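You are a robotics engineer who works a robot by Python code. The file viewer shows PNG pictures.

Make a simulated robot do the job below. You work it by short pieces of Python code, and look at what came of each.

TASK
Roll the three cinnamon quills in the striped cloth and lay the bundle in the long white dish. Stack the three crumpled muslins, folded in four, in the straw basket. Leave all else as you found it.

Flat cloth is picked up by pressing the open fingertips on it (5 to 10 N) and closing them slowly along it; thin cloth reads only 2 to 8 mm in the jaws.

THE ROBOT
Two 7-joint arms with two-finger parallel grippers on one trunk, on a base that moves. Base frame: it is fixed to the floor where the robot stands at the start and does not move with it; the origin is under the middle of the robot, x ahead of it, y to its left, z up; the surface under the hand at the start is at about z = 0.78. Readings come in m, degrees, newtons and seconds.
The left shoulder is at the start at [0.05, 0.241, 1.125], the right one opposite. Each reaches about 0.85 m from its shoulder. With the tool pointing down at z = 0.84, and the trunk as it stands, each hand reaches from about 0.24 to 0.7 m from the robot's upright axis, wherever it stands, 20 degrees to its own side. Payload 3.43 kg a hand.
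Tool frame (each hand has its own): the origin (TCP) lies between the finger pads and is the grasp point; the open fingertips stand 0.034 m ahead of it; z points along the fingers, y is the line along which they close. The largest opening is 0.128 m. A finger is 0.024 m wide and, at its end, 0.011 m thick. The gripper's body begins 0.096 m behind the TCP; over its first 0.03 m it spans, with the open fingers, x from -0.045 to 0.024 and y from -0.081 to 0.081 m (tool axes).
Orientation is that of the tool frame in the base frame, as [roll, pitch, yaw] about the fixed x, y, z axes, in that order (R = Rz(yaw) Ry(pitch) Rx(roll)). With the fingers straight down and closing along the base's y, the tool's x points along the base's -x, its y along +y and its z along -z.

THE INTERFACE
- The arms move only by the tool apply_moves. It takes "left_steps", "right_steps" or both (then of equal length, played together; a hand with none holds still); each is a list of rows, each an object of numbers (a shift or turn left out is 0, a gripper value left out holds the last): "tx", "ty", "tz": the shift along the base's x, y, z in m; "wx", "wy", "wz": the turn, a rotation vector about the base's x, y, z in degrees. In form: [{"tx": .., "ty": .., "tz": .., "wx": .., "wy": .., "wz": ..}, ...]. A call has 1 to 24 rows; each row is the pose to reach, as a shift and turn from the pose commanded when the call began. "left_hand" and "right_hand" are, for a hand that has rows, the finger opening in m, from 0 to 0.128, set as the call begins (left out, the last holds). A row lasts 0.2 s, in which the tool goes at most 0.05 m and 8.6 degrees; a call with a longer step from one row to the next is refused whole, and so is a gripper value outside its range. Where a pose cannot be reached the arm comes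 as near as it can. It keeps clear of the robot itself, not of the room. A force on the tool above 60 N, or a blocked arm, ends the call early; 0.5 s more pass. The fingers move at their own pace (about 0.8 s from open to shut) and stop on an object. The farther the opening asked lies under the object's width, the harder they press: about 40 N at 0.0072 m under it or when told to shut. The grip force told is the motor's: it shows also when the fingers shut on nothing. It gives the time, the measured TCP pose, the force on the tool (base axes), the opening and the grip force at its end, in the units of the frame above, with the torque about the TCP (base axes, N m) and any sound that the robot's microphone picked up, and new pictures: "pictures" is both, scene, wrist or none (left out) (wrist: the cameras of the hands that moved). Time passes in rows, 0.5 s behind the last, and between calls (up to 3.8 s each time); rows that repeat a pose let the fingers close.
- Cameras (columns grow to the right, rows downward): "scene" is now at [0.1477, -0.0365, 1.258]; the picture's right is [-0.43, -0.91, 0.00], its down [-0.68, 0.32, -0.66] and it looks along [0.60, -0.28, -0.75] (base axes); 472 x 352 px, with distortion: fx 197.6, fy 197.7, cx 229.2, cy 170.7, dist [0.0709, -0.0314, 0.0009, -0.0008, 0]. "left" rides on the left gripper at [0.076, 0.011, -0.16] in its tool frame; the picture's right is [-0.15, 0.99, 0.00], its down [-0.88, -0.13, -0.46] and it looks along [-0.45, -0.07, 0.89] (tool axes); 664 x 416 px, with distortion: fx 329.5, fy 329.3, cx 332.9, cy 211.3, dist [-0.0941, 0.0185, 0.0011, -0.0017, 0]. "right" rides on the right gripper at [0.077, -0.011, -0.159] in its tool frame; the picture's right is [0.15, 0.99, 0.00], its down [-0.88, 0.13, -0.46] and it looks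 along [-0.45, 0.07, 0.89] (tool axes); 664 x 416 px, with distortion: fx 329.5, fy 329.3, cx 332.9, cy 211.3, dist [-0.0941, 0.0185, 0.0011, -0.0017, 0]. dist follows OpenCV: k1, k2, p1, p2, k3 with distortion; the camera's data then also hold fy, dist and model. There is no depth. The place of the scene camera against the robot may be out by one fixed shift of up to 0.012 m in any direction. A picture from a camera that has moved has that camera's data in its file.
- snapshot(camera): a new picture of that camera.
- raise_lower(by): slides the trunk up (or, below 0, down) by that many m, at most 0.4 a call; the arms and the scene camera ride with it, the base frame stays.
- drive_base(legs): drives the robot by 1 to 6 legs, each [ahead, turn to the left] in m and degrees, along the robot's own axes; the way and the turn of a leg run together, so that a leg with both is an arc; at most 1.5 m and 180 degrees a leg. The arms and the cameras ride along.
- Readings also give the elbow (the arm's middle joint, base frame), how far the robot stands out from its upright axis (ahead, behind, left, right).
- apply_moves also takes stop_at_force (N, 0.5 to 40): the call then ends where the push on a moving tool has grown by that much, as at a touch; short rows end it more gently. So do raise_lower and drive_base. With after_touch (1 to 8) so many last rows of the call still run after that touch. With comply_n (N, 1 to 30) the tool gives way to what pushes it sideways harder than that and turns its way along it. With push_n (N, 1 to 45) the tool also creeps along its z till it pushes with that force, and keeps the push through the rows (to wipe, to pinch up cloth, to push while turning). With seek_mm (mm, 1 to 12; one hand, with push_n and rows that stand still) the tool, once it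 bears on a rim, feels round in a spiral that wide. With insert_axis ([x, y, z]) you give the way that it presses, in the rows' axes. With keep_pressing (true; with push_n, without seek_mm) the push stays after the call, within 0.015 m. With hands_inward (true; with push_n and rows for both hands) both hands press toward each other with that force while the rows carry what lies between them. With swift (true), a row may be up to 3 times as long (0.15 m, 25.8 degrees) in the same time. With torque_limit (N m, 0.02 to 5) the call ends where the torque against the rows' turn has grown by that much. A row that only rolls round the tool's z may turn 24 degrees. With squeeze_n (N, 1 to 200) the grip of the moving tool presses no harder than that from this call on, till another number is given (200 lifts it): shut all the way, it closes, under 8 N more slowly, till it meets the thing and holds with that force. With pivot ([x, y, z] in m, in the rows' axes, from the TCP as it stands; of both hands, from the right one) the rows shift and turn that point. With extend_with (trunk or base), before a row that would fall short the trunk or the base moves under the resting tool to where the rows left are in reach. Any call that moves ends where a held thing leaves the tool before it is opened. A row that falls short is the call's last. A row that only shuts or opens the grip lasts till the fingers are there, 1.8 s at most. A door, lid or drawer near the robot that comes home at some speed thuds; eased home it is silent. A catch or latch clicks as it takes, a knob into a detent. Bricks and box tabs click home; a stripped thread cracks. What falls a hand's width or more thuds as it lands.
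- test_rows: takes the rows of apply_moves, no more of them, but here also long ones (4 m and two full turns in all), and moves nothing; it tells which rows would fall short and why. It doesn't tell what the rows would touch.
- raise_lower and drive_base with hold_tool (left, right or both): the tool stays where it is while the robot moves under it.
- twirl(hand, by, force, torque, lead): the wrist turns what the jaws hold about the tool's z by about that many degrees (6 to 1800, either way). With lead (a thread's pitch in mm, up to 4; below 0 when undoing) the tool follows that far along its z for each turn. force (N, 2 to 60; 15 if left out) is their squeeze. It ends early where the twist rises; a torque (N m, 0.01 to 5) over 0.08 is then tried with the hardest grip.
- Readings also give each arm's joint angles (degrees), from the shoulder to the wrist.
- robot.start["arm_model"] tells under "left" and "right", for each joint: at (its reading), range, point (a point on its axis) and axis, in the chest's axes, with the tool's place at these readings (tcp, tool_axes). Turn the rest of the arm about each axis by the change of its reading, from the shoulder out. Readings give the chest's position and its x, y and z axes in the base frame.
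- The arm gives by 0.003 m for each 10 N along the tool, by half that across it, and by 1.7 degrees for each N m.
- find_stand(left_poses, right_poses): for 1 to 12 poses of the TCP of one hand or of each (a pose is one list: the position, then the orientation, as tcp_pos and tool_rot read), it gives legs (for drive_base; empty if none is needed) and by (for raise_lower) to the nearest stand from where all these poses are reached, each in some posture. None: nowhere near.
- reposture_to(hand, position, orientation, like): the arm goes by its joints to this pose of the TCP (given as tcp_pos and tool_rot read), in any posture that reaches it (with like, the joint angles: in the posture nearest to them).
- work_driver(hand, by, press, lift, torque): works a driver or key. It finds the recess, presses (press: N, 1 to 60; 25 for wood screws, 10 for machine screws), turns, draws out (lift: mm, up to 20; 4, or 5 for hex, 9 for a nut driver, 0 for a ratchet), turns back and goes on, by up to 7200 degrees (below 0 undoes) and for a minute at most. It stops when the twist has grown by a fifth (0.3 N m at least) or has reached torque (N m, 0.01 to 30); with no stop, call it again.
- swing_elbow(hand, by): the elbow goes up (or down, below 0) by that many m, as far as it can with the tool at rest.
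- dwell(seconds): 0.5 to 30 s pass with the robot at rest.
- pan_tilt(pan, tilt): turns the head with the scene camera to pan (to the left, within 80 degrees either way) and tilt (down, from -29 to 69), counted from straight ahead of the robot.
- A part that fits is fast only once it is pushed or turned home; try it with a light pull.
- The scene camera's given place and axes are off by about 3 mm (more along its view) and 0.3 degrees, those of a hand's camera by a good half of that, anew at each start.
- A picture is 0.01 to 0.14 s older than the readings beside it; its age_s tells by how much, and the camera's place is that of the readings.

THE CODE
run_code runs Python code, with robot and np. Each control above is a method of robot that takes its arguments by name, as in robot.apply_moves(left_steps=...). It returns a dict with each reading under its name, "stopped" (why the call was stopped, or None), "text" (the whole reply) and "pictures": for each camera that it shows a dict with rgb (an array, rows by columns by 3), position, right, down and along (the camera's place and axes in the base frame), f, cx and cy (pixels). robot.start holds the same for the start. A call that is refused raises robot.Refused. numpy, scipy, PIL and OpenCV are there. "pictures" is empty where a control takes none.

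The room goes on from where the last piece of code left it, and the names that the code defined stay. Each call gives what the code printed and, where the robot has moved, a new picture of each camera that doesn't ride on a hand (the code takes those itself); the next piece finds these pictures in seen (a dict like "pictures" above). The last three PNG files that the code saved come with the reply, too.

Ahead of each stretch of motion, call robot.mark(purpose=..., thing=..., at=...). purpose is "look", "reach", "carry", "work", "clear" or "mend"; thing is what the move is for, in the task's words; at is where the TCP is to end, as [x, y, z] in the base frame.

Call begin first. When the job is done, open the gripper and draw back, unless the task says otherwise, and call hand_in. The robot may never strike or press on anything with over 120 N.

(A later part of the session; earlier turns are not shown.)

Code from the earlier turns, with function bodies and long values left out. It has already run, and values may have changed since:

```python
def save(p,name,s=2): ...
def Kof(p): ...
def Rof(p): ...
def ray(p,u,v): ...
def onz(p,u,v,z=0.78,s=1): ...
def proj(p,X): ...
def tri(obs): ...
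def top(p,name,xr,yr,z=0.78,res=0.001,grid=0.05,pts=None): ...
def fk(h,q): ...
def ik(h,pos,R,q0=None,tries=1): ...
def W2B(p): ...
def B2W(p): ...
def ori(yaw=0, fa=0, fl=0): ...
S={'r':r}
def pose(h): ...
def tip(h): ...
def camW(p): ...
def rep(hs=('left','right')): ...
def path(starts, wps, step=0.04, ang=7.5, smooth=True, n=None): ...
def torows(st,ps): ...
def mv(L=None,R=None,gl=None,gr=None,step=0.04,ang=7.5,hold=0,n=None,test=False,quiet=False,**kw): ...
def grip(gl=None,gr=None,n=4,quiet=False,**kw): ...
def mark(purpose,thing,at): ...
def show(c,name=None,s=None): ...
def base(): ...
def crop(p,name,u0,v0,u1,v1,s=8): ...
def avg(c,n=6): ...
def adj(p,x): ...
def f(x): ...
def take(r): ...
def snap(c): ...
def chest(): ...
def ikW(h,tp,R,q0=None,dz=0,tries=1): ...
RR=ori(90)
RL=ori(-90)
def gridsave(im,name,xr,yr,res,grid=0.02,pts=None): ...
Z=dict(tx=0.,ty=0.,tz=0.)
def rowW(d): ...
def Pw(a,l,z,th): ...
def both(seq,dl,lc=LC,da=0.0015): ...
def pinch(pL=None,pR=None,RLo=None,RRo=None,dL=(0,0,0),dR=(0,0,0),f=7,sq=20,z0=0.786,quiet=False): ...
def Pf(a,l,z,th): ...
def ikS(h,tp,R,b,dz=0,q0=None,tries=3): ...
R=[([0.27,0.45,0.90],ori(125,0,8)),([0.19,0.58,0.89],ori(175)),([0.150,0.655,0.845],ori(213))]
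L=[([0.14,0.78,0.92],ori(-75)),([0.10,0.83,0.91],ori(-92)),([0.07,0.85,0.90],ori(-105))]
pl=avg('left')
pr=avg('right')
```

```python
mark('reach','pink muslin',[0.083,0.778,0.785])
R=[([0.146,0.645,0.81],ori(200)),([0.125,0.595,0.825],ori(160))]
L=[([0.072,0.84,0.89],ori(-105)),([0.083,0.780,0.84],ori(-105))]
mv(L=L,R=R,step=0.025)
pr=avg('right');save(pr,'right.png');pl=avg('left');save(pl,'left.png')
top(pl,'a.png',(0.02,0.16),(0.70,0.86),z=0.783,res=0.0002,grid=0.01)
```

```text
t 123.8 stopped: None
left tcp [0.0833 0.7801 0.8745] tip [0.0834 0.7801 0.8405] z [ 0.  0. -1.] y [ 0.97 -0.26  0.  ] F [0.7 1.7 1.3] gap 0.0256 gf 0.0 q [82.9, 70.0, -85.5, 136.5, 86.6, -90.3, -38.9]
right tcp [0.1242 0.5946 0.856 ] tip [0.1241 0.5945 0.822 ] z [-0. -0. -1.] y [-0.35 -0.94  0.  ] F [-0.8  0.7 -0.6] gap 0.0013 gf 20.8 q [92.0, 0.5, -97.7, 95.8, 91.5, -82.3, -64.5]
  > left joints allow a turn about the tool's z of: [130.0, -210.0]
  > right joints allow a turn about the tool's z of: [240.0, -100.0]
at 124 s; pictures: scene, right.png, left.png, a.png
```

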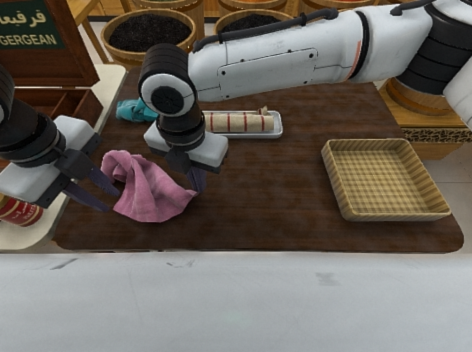

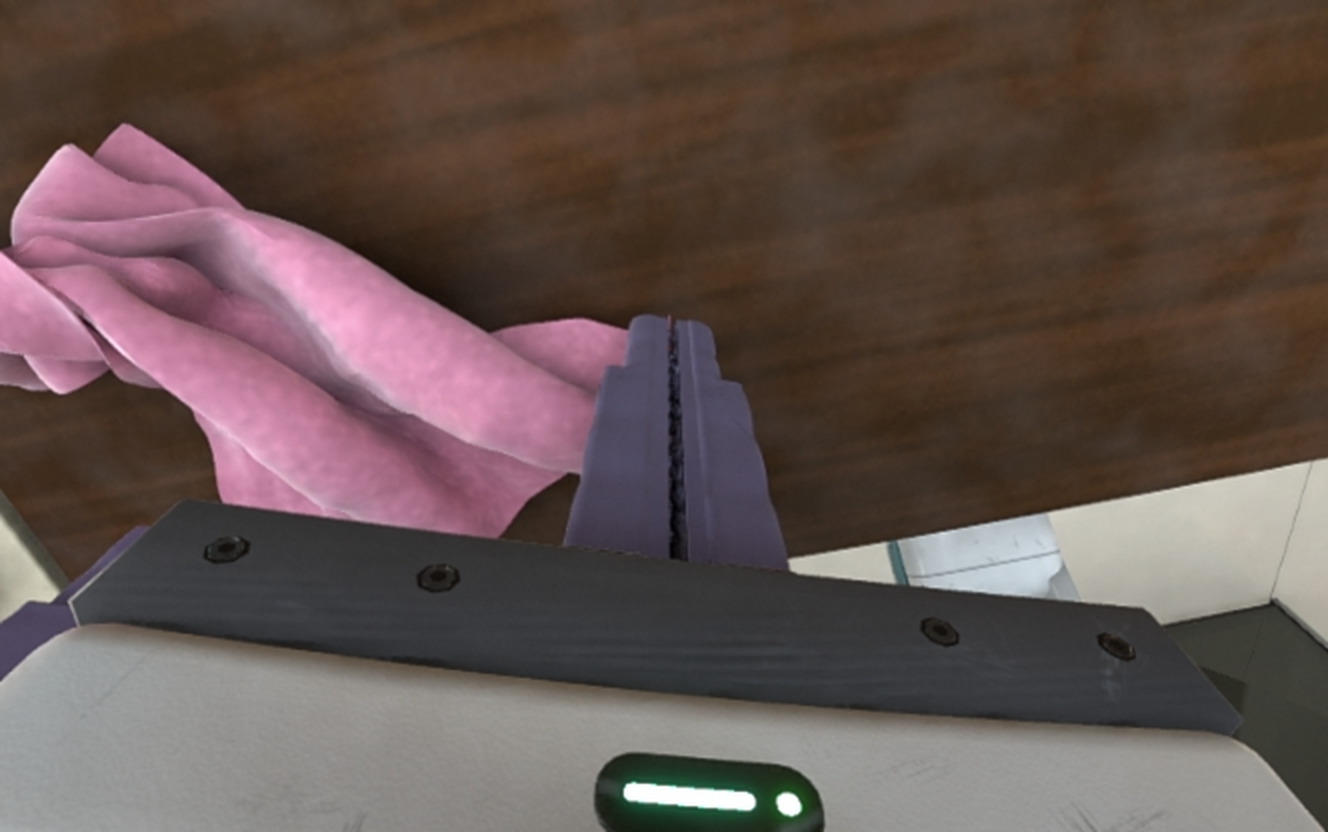

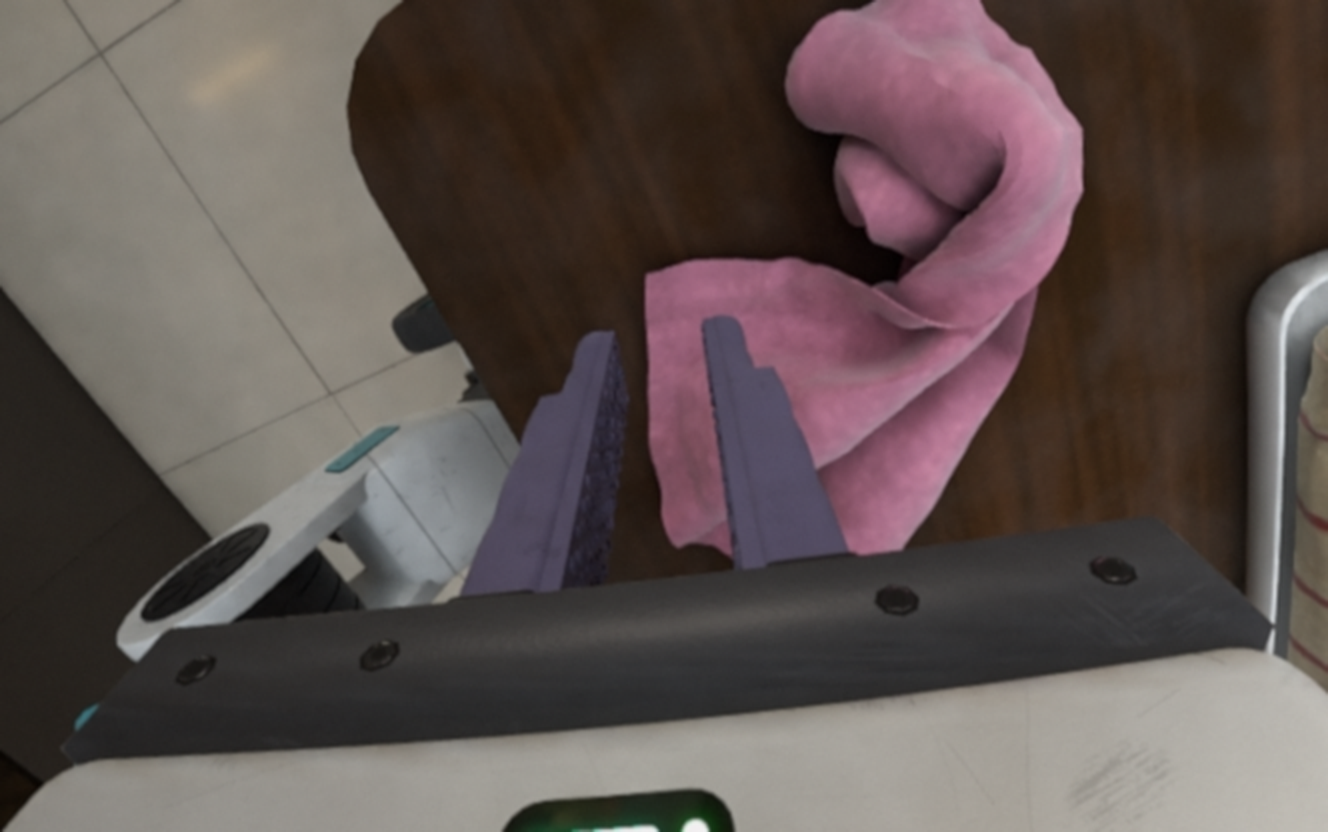

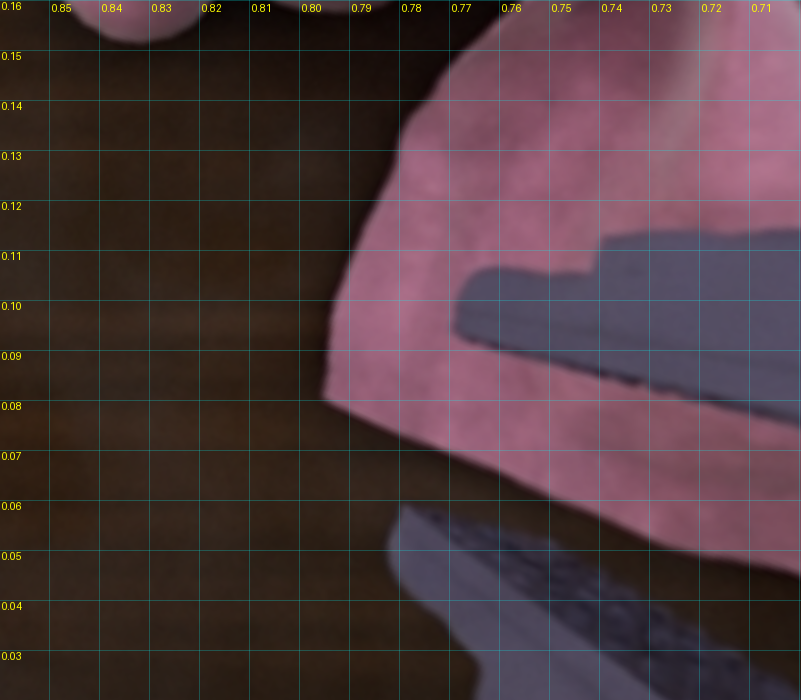

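```python
pinch(pL=[0.0808,0.7793],RLo=ori(-110))
for dz in (0,0.10):
  for a in (0.12,0.22):
    for z in (1.05,1.12):
      for fa in (0,20,40):
        l=ikW('left',[a,0.65,z],ori(-90,fa),dz=dz);r_=ikW('right',[a,0.39,z],ori(90,fa),dz=dz)
        print(dz,a,z,fa,l[1],r_[1],l[0],r_[0])
```

```text
left pressed at [0.0806 0.7791 0.7811] 7.8
t 132.7 stopped: None
left tcp [0.0811 0.7789 0.8152] tip [0.0811 0.7788 0.7812] z [-0. -0. -1.] y [ 0.94 -0.34  0.  ] F [1.3 2.3 7.1] gap 0.0 gf 1.9 q [74.7, 69.1, -90.4, 134.8, 75.7, -83.4, -43.8]
  > left joints allow a turn about the tool's z of: [130.0, -210.0]
0 0.12 1.05 0 0.0 0.0 [ 112.   36.  -76.  112.  117. -107.   -8.] [122.  38. -89. 112. 122. -99. -12.]
0 0.12 1.05 20 0.0 0.0 [ 115.   39.  -74.  130.  106. -102.    3.] [124.  41. -83. 130. 109. -95.   1.]
0 0.12 1.05 40 17.9 18.5 [ 110.   32.  -66.  141.   93. -112.   16.] [ 167.   30. -118.  141.  110.  -64.    7.]
0 0.12 1.12 0 0.0 0.0 [ 121.   33.  -77.  102.  124. -112.  -12.] [ 129.   35.  -87.  102.  128. -106.  -15.]
0 0.12 1.12 20 0.0 0.0 [ 124.   37.  -72.  119.  114. -107.   -3.] [ 132.   39.  -81.  120.  117. -101.   -5.]
0 0.12 1.12 40 0.0 0.0 [ 127.   38.  -69.  137.  102. -105.    9.] [ 133.   40.  -74.  137.  104. -100.    9.]
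0 0.22 1.05 0 0.0 0.0 [ 107.   29.  -77.   90.  106. -111.  -25.] [ 116.   31.  -90.   91.  113. -103.  -27.]
0 0.22 1.05 20 0.0 0.0 [ 108.   36.  -75.  112.   94. -103.  -14.] [117.  38. -86. 113.  98. -96. -14.]
0 0.22 1.05 40 0.0 0.0 [ 105.   39.  -74.  132.   75. -102.   -2.] [111.  41. -80. 132.  77. -98.  -0.]
0 0.22 1.12 0 0.0 0.0 [ 120.   26.  -84.   80.  115. -112.  -30.] [ 124.   27.  -90.   81.  118. -109.  -31.]
0 0.22 1.12 20 0.0 0.0 [ 116.   33.  -73.  103.  100. -108.  -18.] [ 124.   35.  -84.  103.  105. -101.  -19.]
0 0.22 1.12 40 0.0 0.0 [ 115.   38.  -71.  124.   85. -104.   -7.] [121.  39. -78. 124.  87. -99.  -6.]
0.1 0.12 1.05 0 0.0 0.0 [ 99.  39. -80. 121. 104. -99.  -6.] [111.  40. -94. 122. 109. -90.  -8.]
0.1 0.12 1.05 20 0.0 0.0 [ 99.  40. -78. 140.  88. -99.   8.] [109.  41. -88. 140.  91. -92.   9.]
0.1 0.12 1.05 40 46.2 47.0 [  97.   26.  -81.  141.   75. -112.   22.] [  98.   26.  -82.  141.   76. -112.   23.]
0.1 0.12 1.12 0 0.0 0.0 [ 108.   37.  -77.  115.  114. -104.   -8.] [119.  39. -90. 116. 119. -96. -11.]
0.1 0.12 1.12 20 0.0 0.0 [ 111.   40.  -75.  133.  101. -101.    5.] [120.  41. -84. 134. 104. -94.   3.]
0.1 0.12 1.12 40 28.9 29.6 [ 106.   30.  -70.  141.   89. -112.   18.] [ 161.   27. -118.  141.  106.  -63.   12.]
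0.1 0.22 1.05 0 0.0 0.0 [  96.   33.  -80.   99.   97. -102.  -23.] [107.  34. -94. 100. 105. -93. -24.]
0.1 0.22 1.05 20 0.0 0.0 [ 93.  38. -77. 121.  80. -98. -10.] [105.  40. -90. 121.  85. -89.  -8.]
0.1 0.22 1.05 40 0.0 0.0 [  87.   40.  -79.  138.   55. -101.    1.] [ 96.  41. -88. 139.  58. -95.   6.]
0.1 0.22 1.12 0 0.0 0.0 [ 104.   30.  -78.   94.  104. -108.  -24.] [ 113.   32.  -91.   94.  111. -100.  -26.]
0.1 0.22 1.12 20 0.0 0.0 [ 104.   37.  -77.  116.   90. -101.  -12.] [113.  39. -87. 116.  95. -93. -12.]
0.1 0.22 1.12 40 0.0 0.0 [ 100.   40.  -75.  135.   70. -102.   -0.] [106.  41. -81. 135.  72. -98.   2.]
at 133 s; pictures: scene
```

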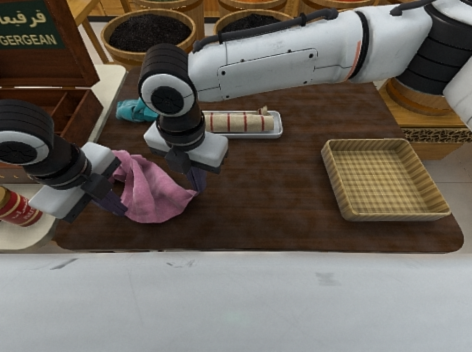

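```python
pl=avg('left');save(pl,'left.png');crop(pl,'a.png',270,120,400,250,7)
ps=avg('scene');crop(ps,'c.png',90,130,220,240,8)
```

```text
at 133 s; pictures: left.png, a.png, c.png
```

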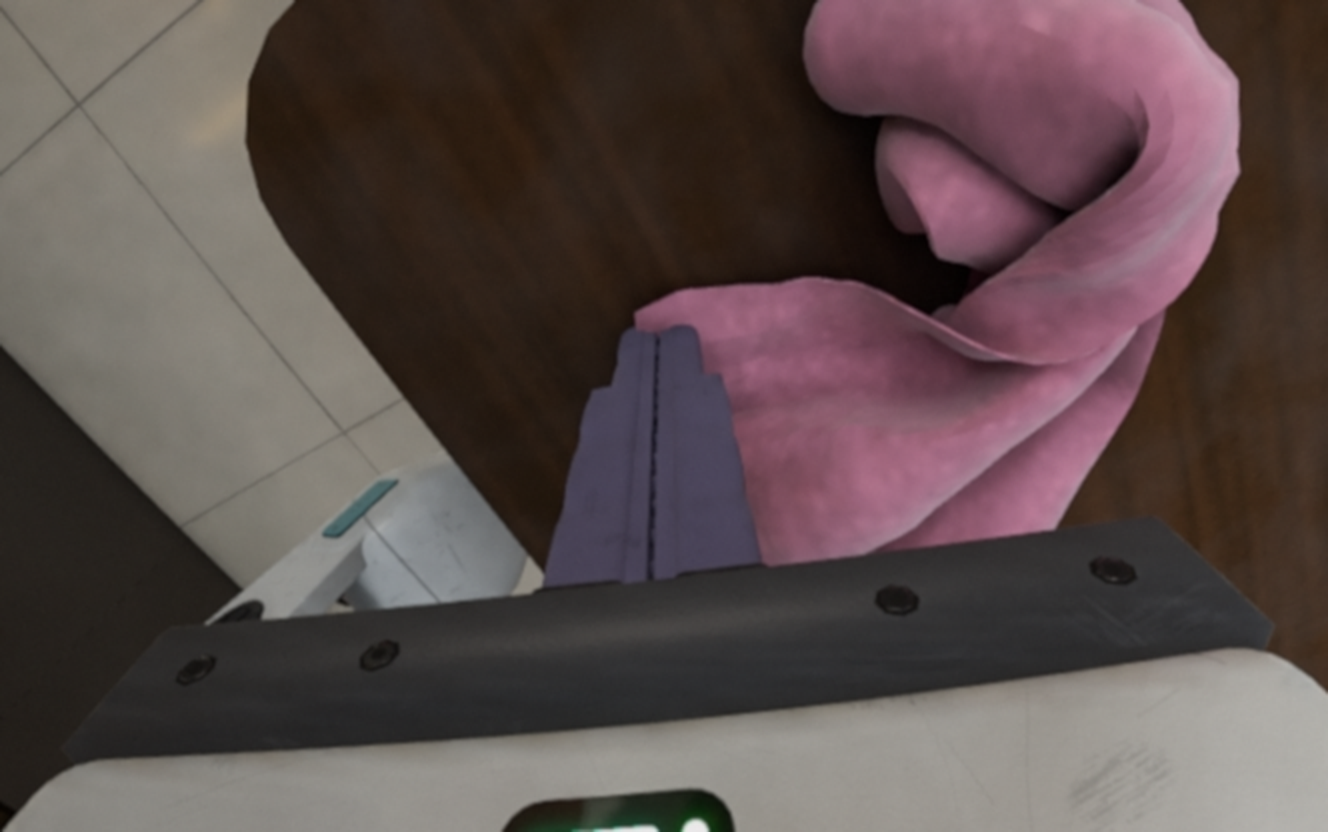

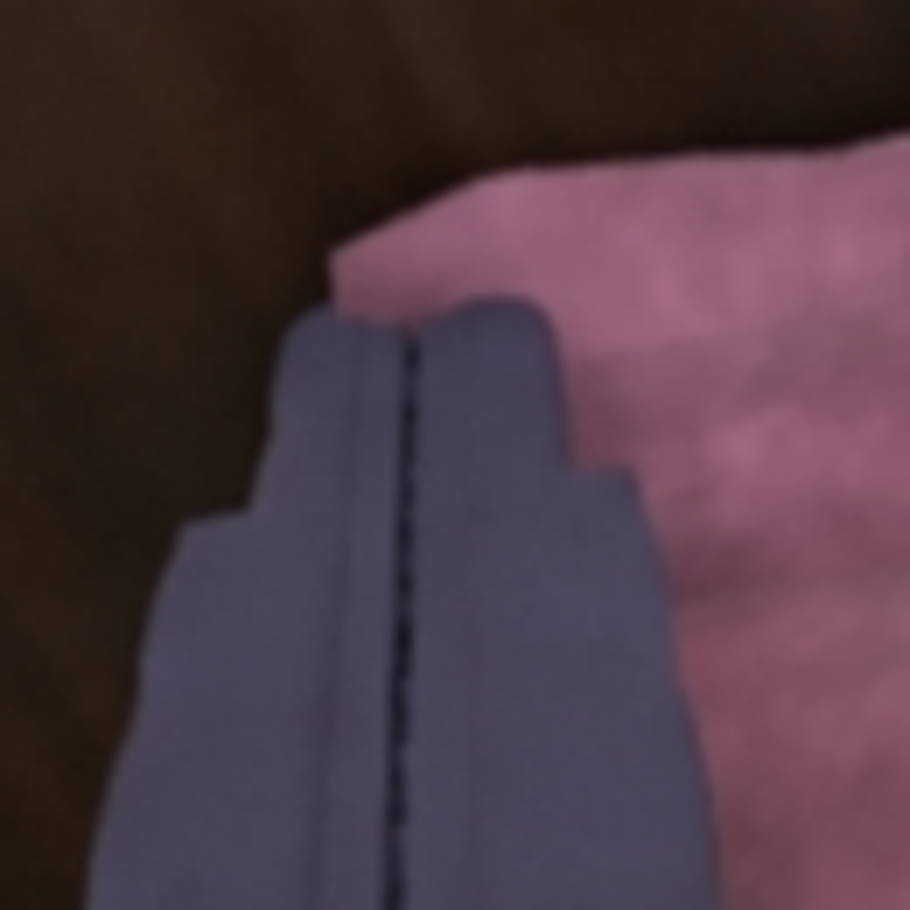

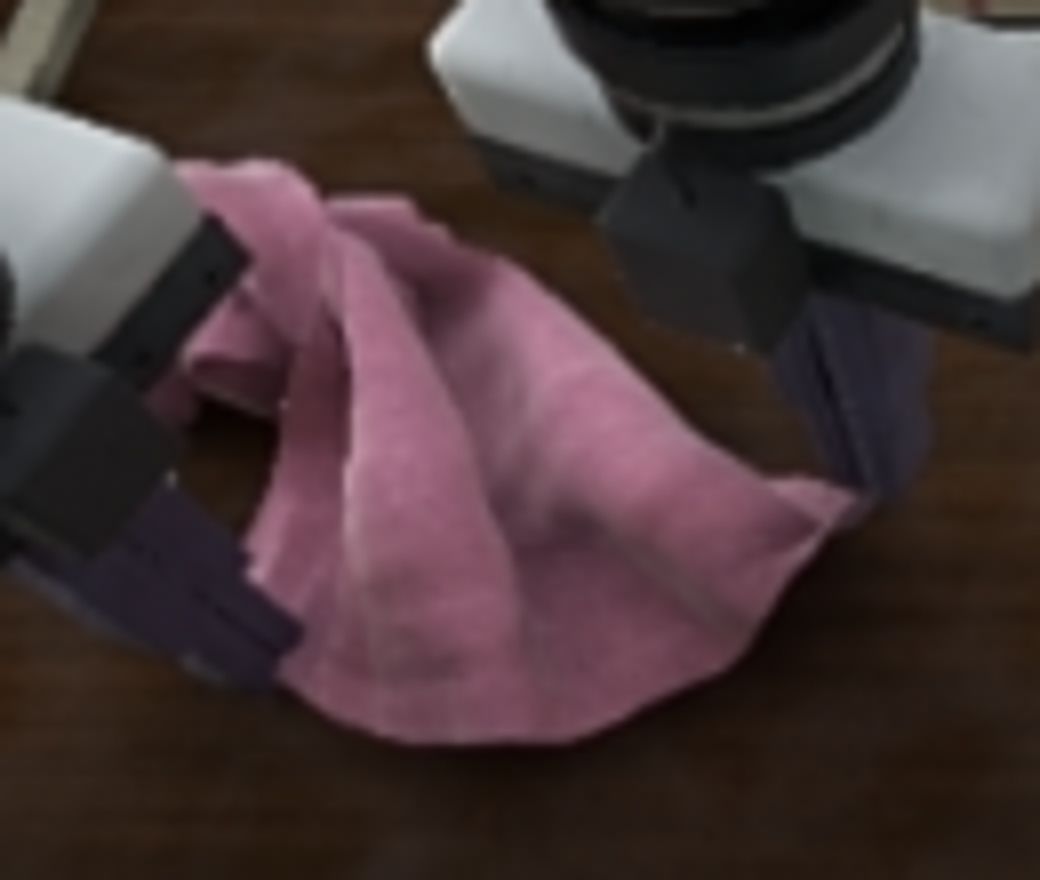

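```python
def pinch(pL=None,pR=None,RLo=None,RRo=None,dL=(0,0,0),dR=(0,0,0),f=7,sq=7.5,z0=0.786,quiet=False,n=8):
    kw={}
    if pL is not None: kw['L']=[([pL[0],pL[1],z0],RLo)]
    if pR is not None: kw['R']=[([pR[0],pR[1],z0],RRo)]
    mv(step=0.025,quiet=True,**kw)
    hs=[h for h,p in(('left',pL),('right',pR)) if p is not None]
    take(robot.apply_moves(push_n=f,keep_pressing=True,**{h+'_steps':[Z]*4 for h in hs}))
    for h in hs: print(h,'pressed at',tip(h).round(4),S['r'][h+'_wrist_force'][2])
    fr=[0.25,0.5,0.7,0.85]+[1]*(n-4);D={'left':np.array(dL,float),'right':np.array(dR,float)}
    a={h+'_steps':[rowW(D[h]*k) for k in fr] for h in hs};a.update({h+'_hand':0.0 for h in hs})
    take(robot.apply_moves(push_n=f,squeeze_n=sq,**a))
    if not quiet: rep(hs)
C1=onz(pl,635,313,0.783,2);print(C1)
e=np.array([-0.40,-0.92,0]);nn=np.array([0.92,-0.40,0]);c=C1+0.011*e+0.021*nn;print(c)
mark('mend','pink muslin',c)
mv(L=[([0.081,0.779,0.797],ori(-110))],step=0.02,quiet=True)
mv(L=[([c[0],c[1],0.797],ori(-110))],gl=0.03,hold=1,quiet=True)
pinch(pL=c,RLo=ori(-110))
pl=avg('left');save(pl,'left.png');crop(pl,'a.png',270,120,400,250,7)
```

```text
[0.07946035 0.79776512 0.783     ]
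[0.09438035 0.77924512 0.783     ]
left pressed at [0.0947 0.7796 0.7813] 7.0
t 140.2 stopped: None
left tcp [0.0944 0.7792 0.8152] tip [0.0945 0.7793 0.7812] z [ 0.  0. -1.] y [ 0.94 -0.34  0.  ] F [0.4 2.  7.2] gap 0.012 gf 5.6 q [74.4, 67.5, -89.4, 132.2, 76.0, -84.0, -44.6]
  > left joints allow a turn about the tool's z of: [130.0, -220.0]
at 144 s; pictures: scene, left.png, a.png
```

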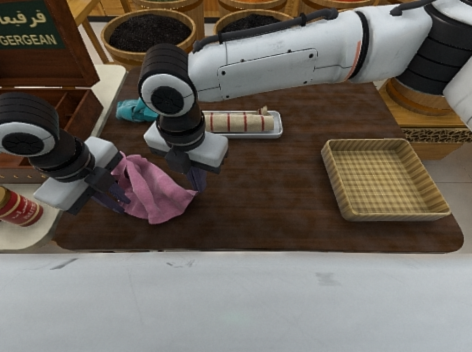

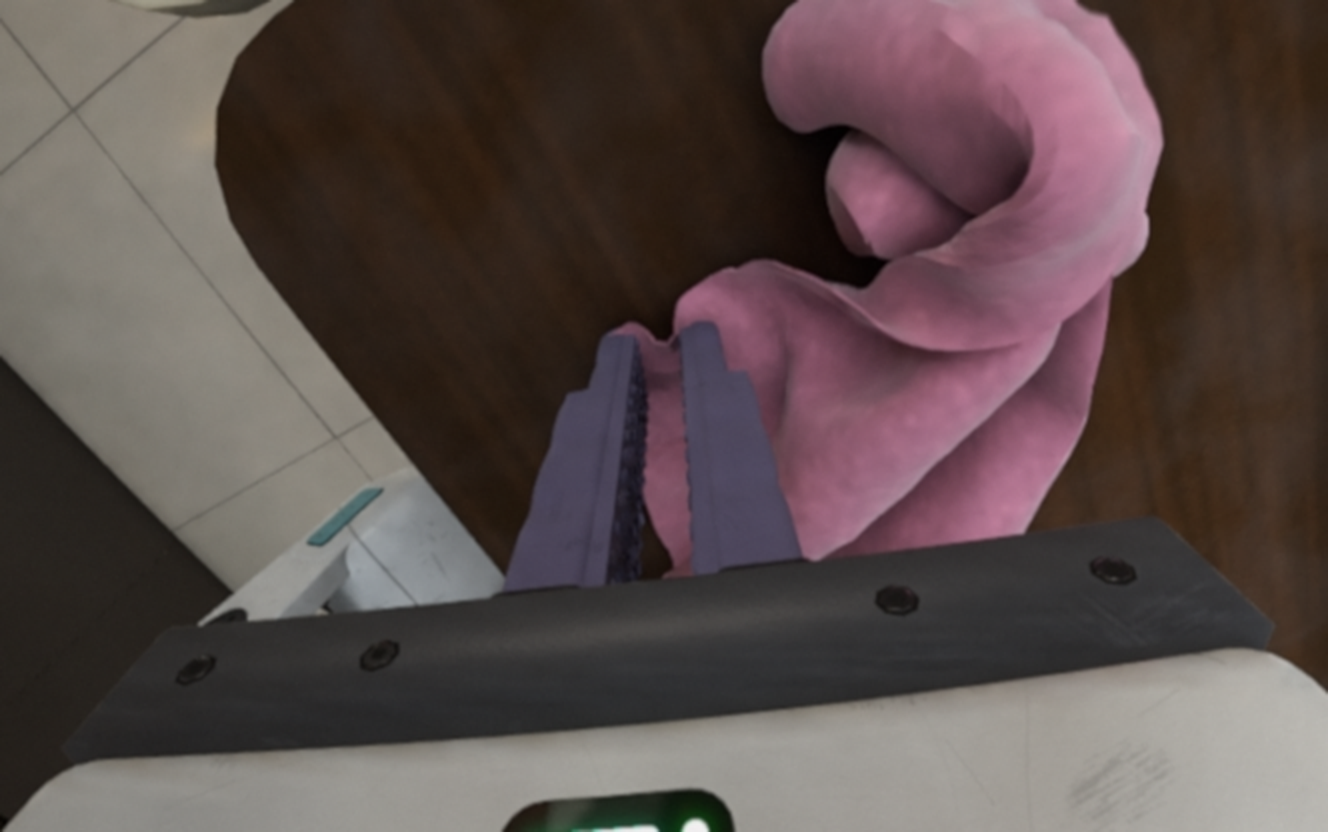

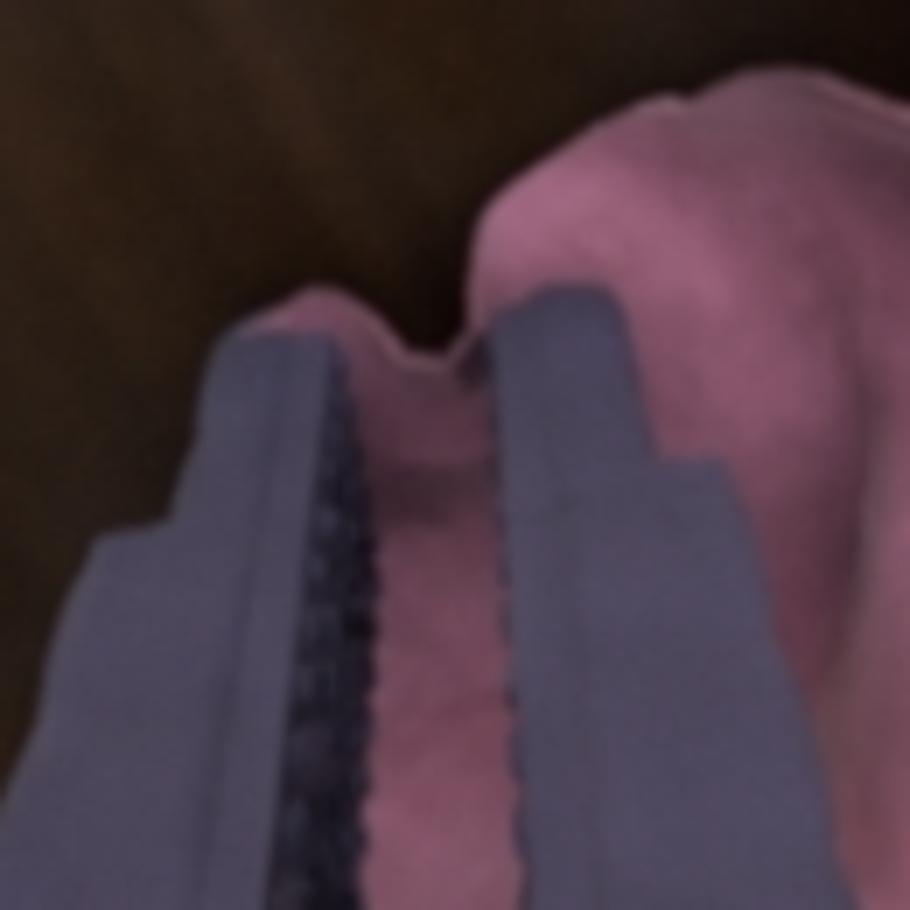

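```python
take(robot.apply_moves(left_steps=[Z]*3,left_hand=0.0,squeeze_n=25,push_n=5));rep()
pl=avg('left');crop(pl,'a.png',270,120,400,250,7)
```

```text
t 149.9 stopped: None
left tcp [0.0942 0.7791 0.8153] tip [0.0944 0.7792 0.7813] z [ 0.01  0.01 -1.  ] y [ 0.94 -0.34  0.  ] F [1.1 2.7 6.5] gap 0.0083 gf 25.6 q [74.4, 67.5, -89.4, 132.4, 75.8, -84.0, -44.4]
right tcp [0.1243 0.5945 0.8559] tip [0.1242 0.5944 0.8219] z [-0. -0. -1.] y [-0.34 -0.94  0.  ] F [-0.5  0.1 -0.5] gap 0.0013 gf 20.7 q [92.0, 0.5, -97.7, 95.7, 91.4, -82.3, -64.7]
  > left joints allow a turn about the tool's z of: [130.0, -220.0]
at 153 s; pictures: scene, a.png
```

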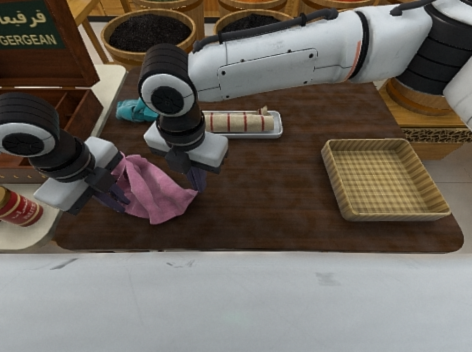

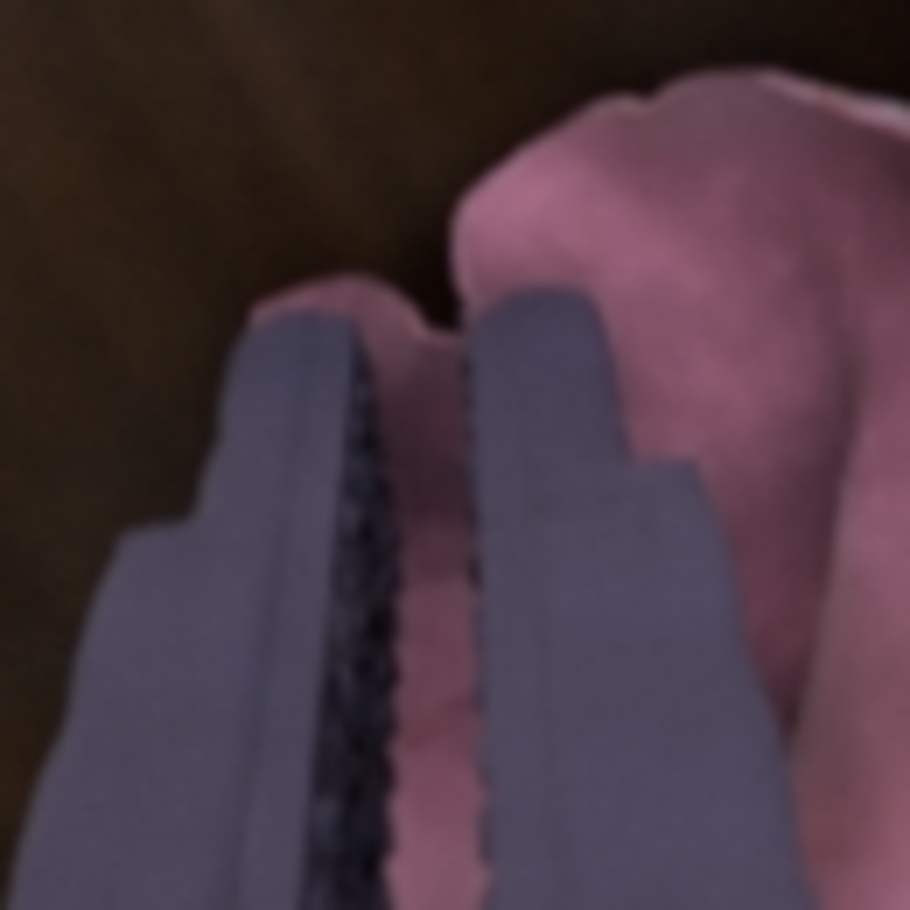

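```python
mark('work','pink muslin',[0.17,0.52,1.10])
L=[([0.10,0.78,0.86],ori(-105)),([0.14,0.76,1.0],ori(-96)),([0.17,0.70,1.09],ori(-90)),([0.17,0.63,1.10],ori(-90))]
R=[([0.125,0.58,0.87],ori(140)),([0.145,0.545,1.0],ori(105)),([0.17,0.48,1.09],ori(90)),([0.17,0.41,1.10],ori(90))]
mv(L=L,R=R,test=True)
mv(L=L,R=R)
pr=avg('right');save(pr,'right.png');pl=avg('left');save(pl,'left.png');ps=avg('scene');save(ps,'scene.png',3)
```

```text
13 rows every row is in reach
t 156.0 stopped: None
left tcp [0.1695 0.6301 1.1317] tip [0.1696 0.63   1.0977] z [ 0. -0. -1.] y [ 1. -0.  0.] F [ 0.9  2.  -0.8] gap 0.0018 gf 21.9 q [124.7, 28.9, -89.7, 94.3, 122.1, -103.8, -20.9]
right tcp [0.17   0.4102 1.1339] tip [0.1701 0.4102 1.0999] z [ 0. -0. -1.] y [-1. -0. -0.] F [-1.1  0.4 -0.3] gap 0.0013 gf 21.1 q [124.0, 29.1, -88.4, 94.2, 121.7, -105.0, -20.1]
  > left joints allow a turn about the tool's z of: [150.0, -220.0]
  > right joints allow a turn about the tool's z of: [220.0, -150.0]
at 169 s; pictures: scene, right.png, left.png, scene.png
```

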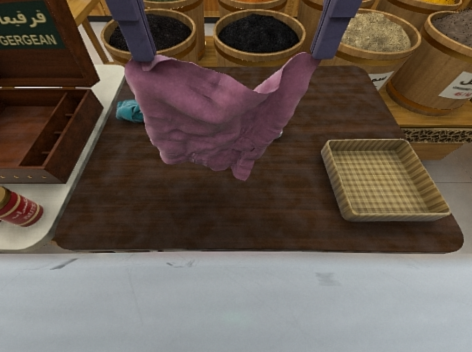

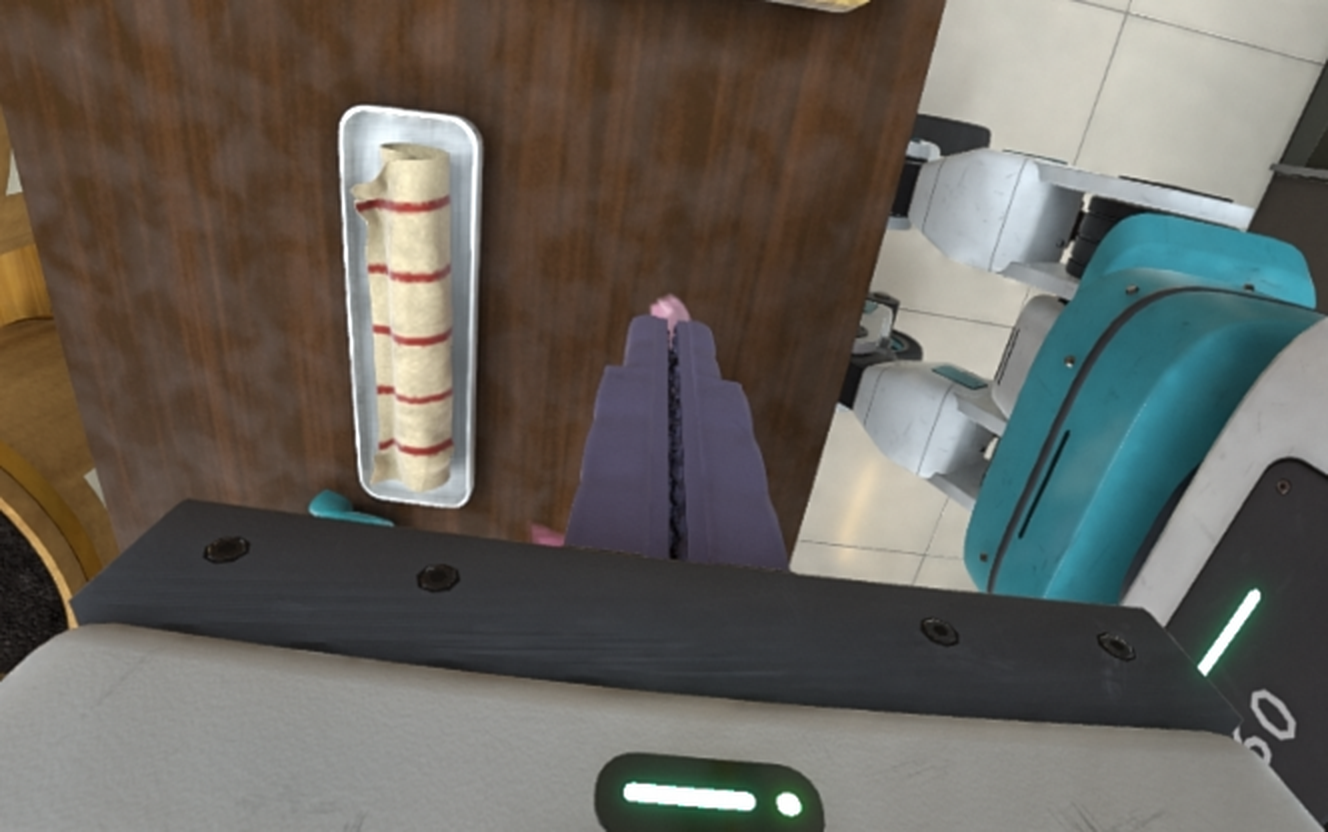

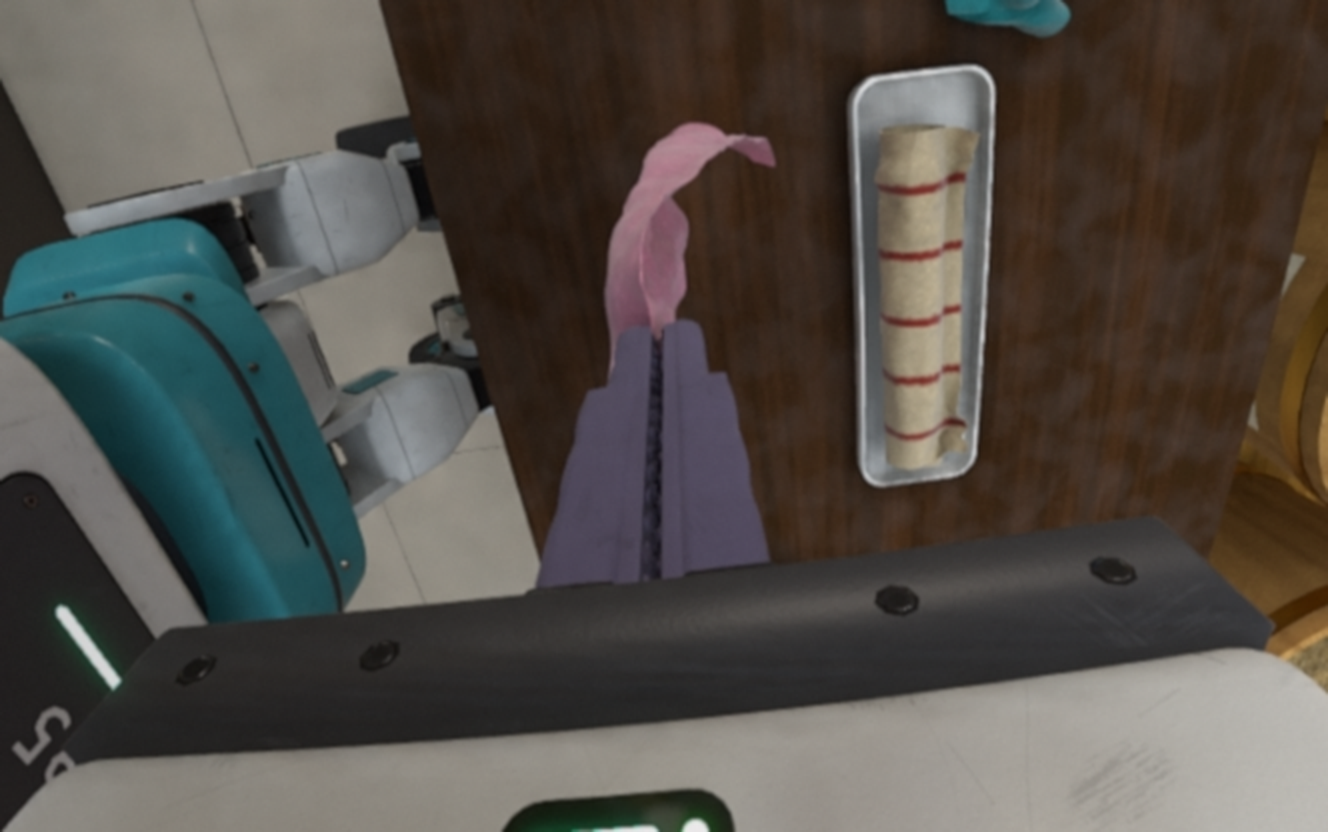

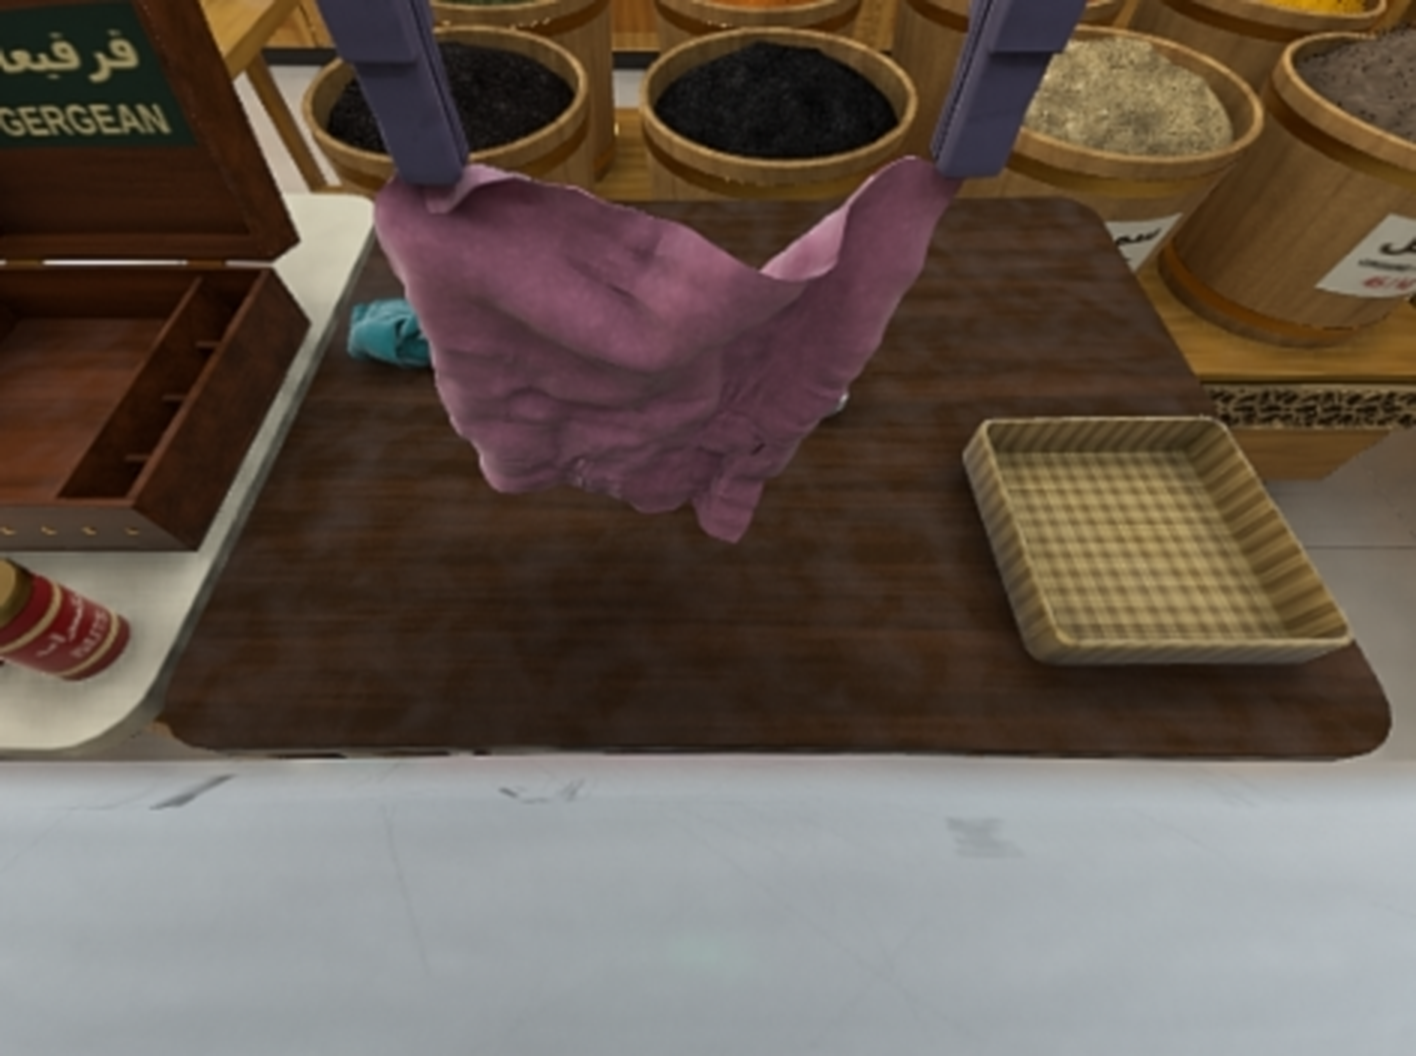

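```python
mv(L=[([0.17,0.645,1.10],RL)],R=[([0.17,0.395,1.10],RR)],step=0.008)
ps=snap('scene');save(ps,'scene.png',3);pl=show('left');pr=show('right')
def ona(p,u,v,a,s=1):
    d=ray(p,(u+.5)/s-.5,(v+.5)/s-.5);o=np.array(p['position']);return o+d*(a-o[0])/d[0]
```

```text
t 173.8 stopped: None
left tcp [0.1699 0.6456 1.1336] tip [0.1699 0.6455 1.0996] z [ 0. -0. -1.] y [ 1. -0.  0.] F [ 0.1  0.8 -0.4] gap 0.0018 gf 21.5 q [124.6, 31.3, -89.3, 95.1, 121.8, -104.9, -22.2]
right tcp [0.17   0.3953 1.1337] tip [0.1701 0.3952 1.0997] z [ 0. -0. -1.] y [-1. -0. -0.] F [-0.2  0.8 -0.4] gap 0.0015 gf 20.7 q [123.8, 31.5, -88.2, 95.3, 121.3, -105.8, -21.0]
  > left joints allow a turn about the tool's z of: [150.0, -220.0]
  > right joints allow a turn about the tool's z of: [220.0, -150.0]
at 177 s; pictures: scene, scene.png, left.png, right.png
```

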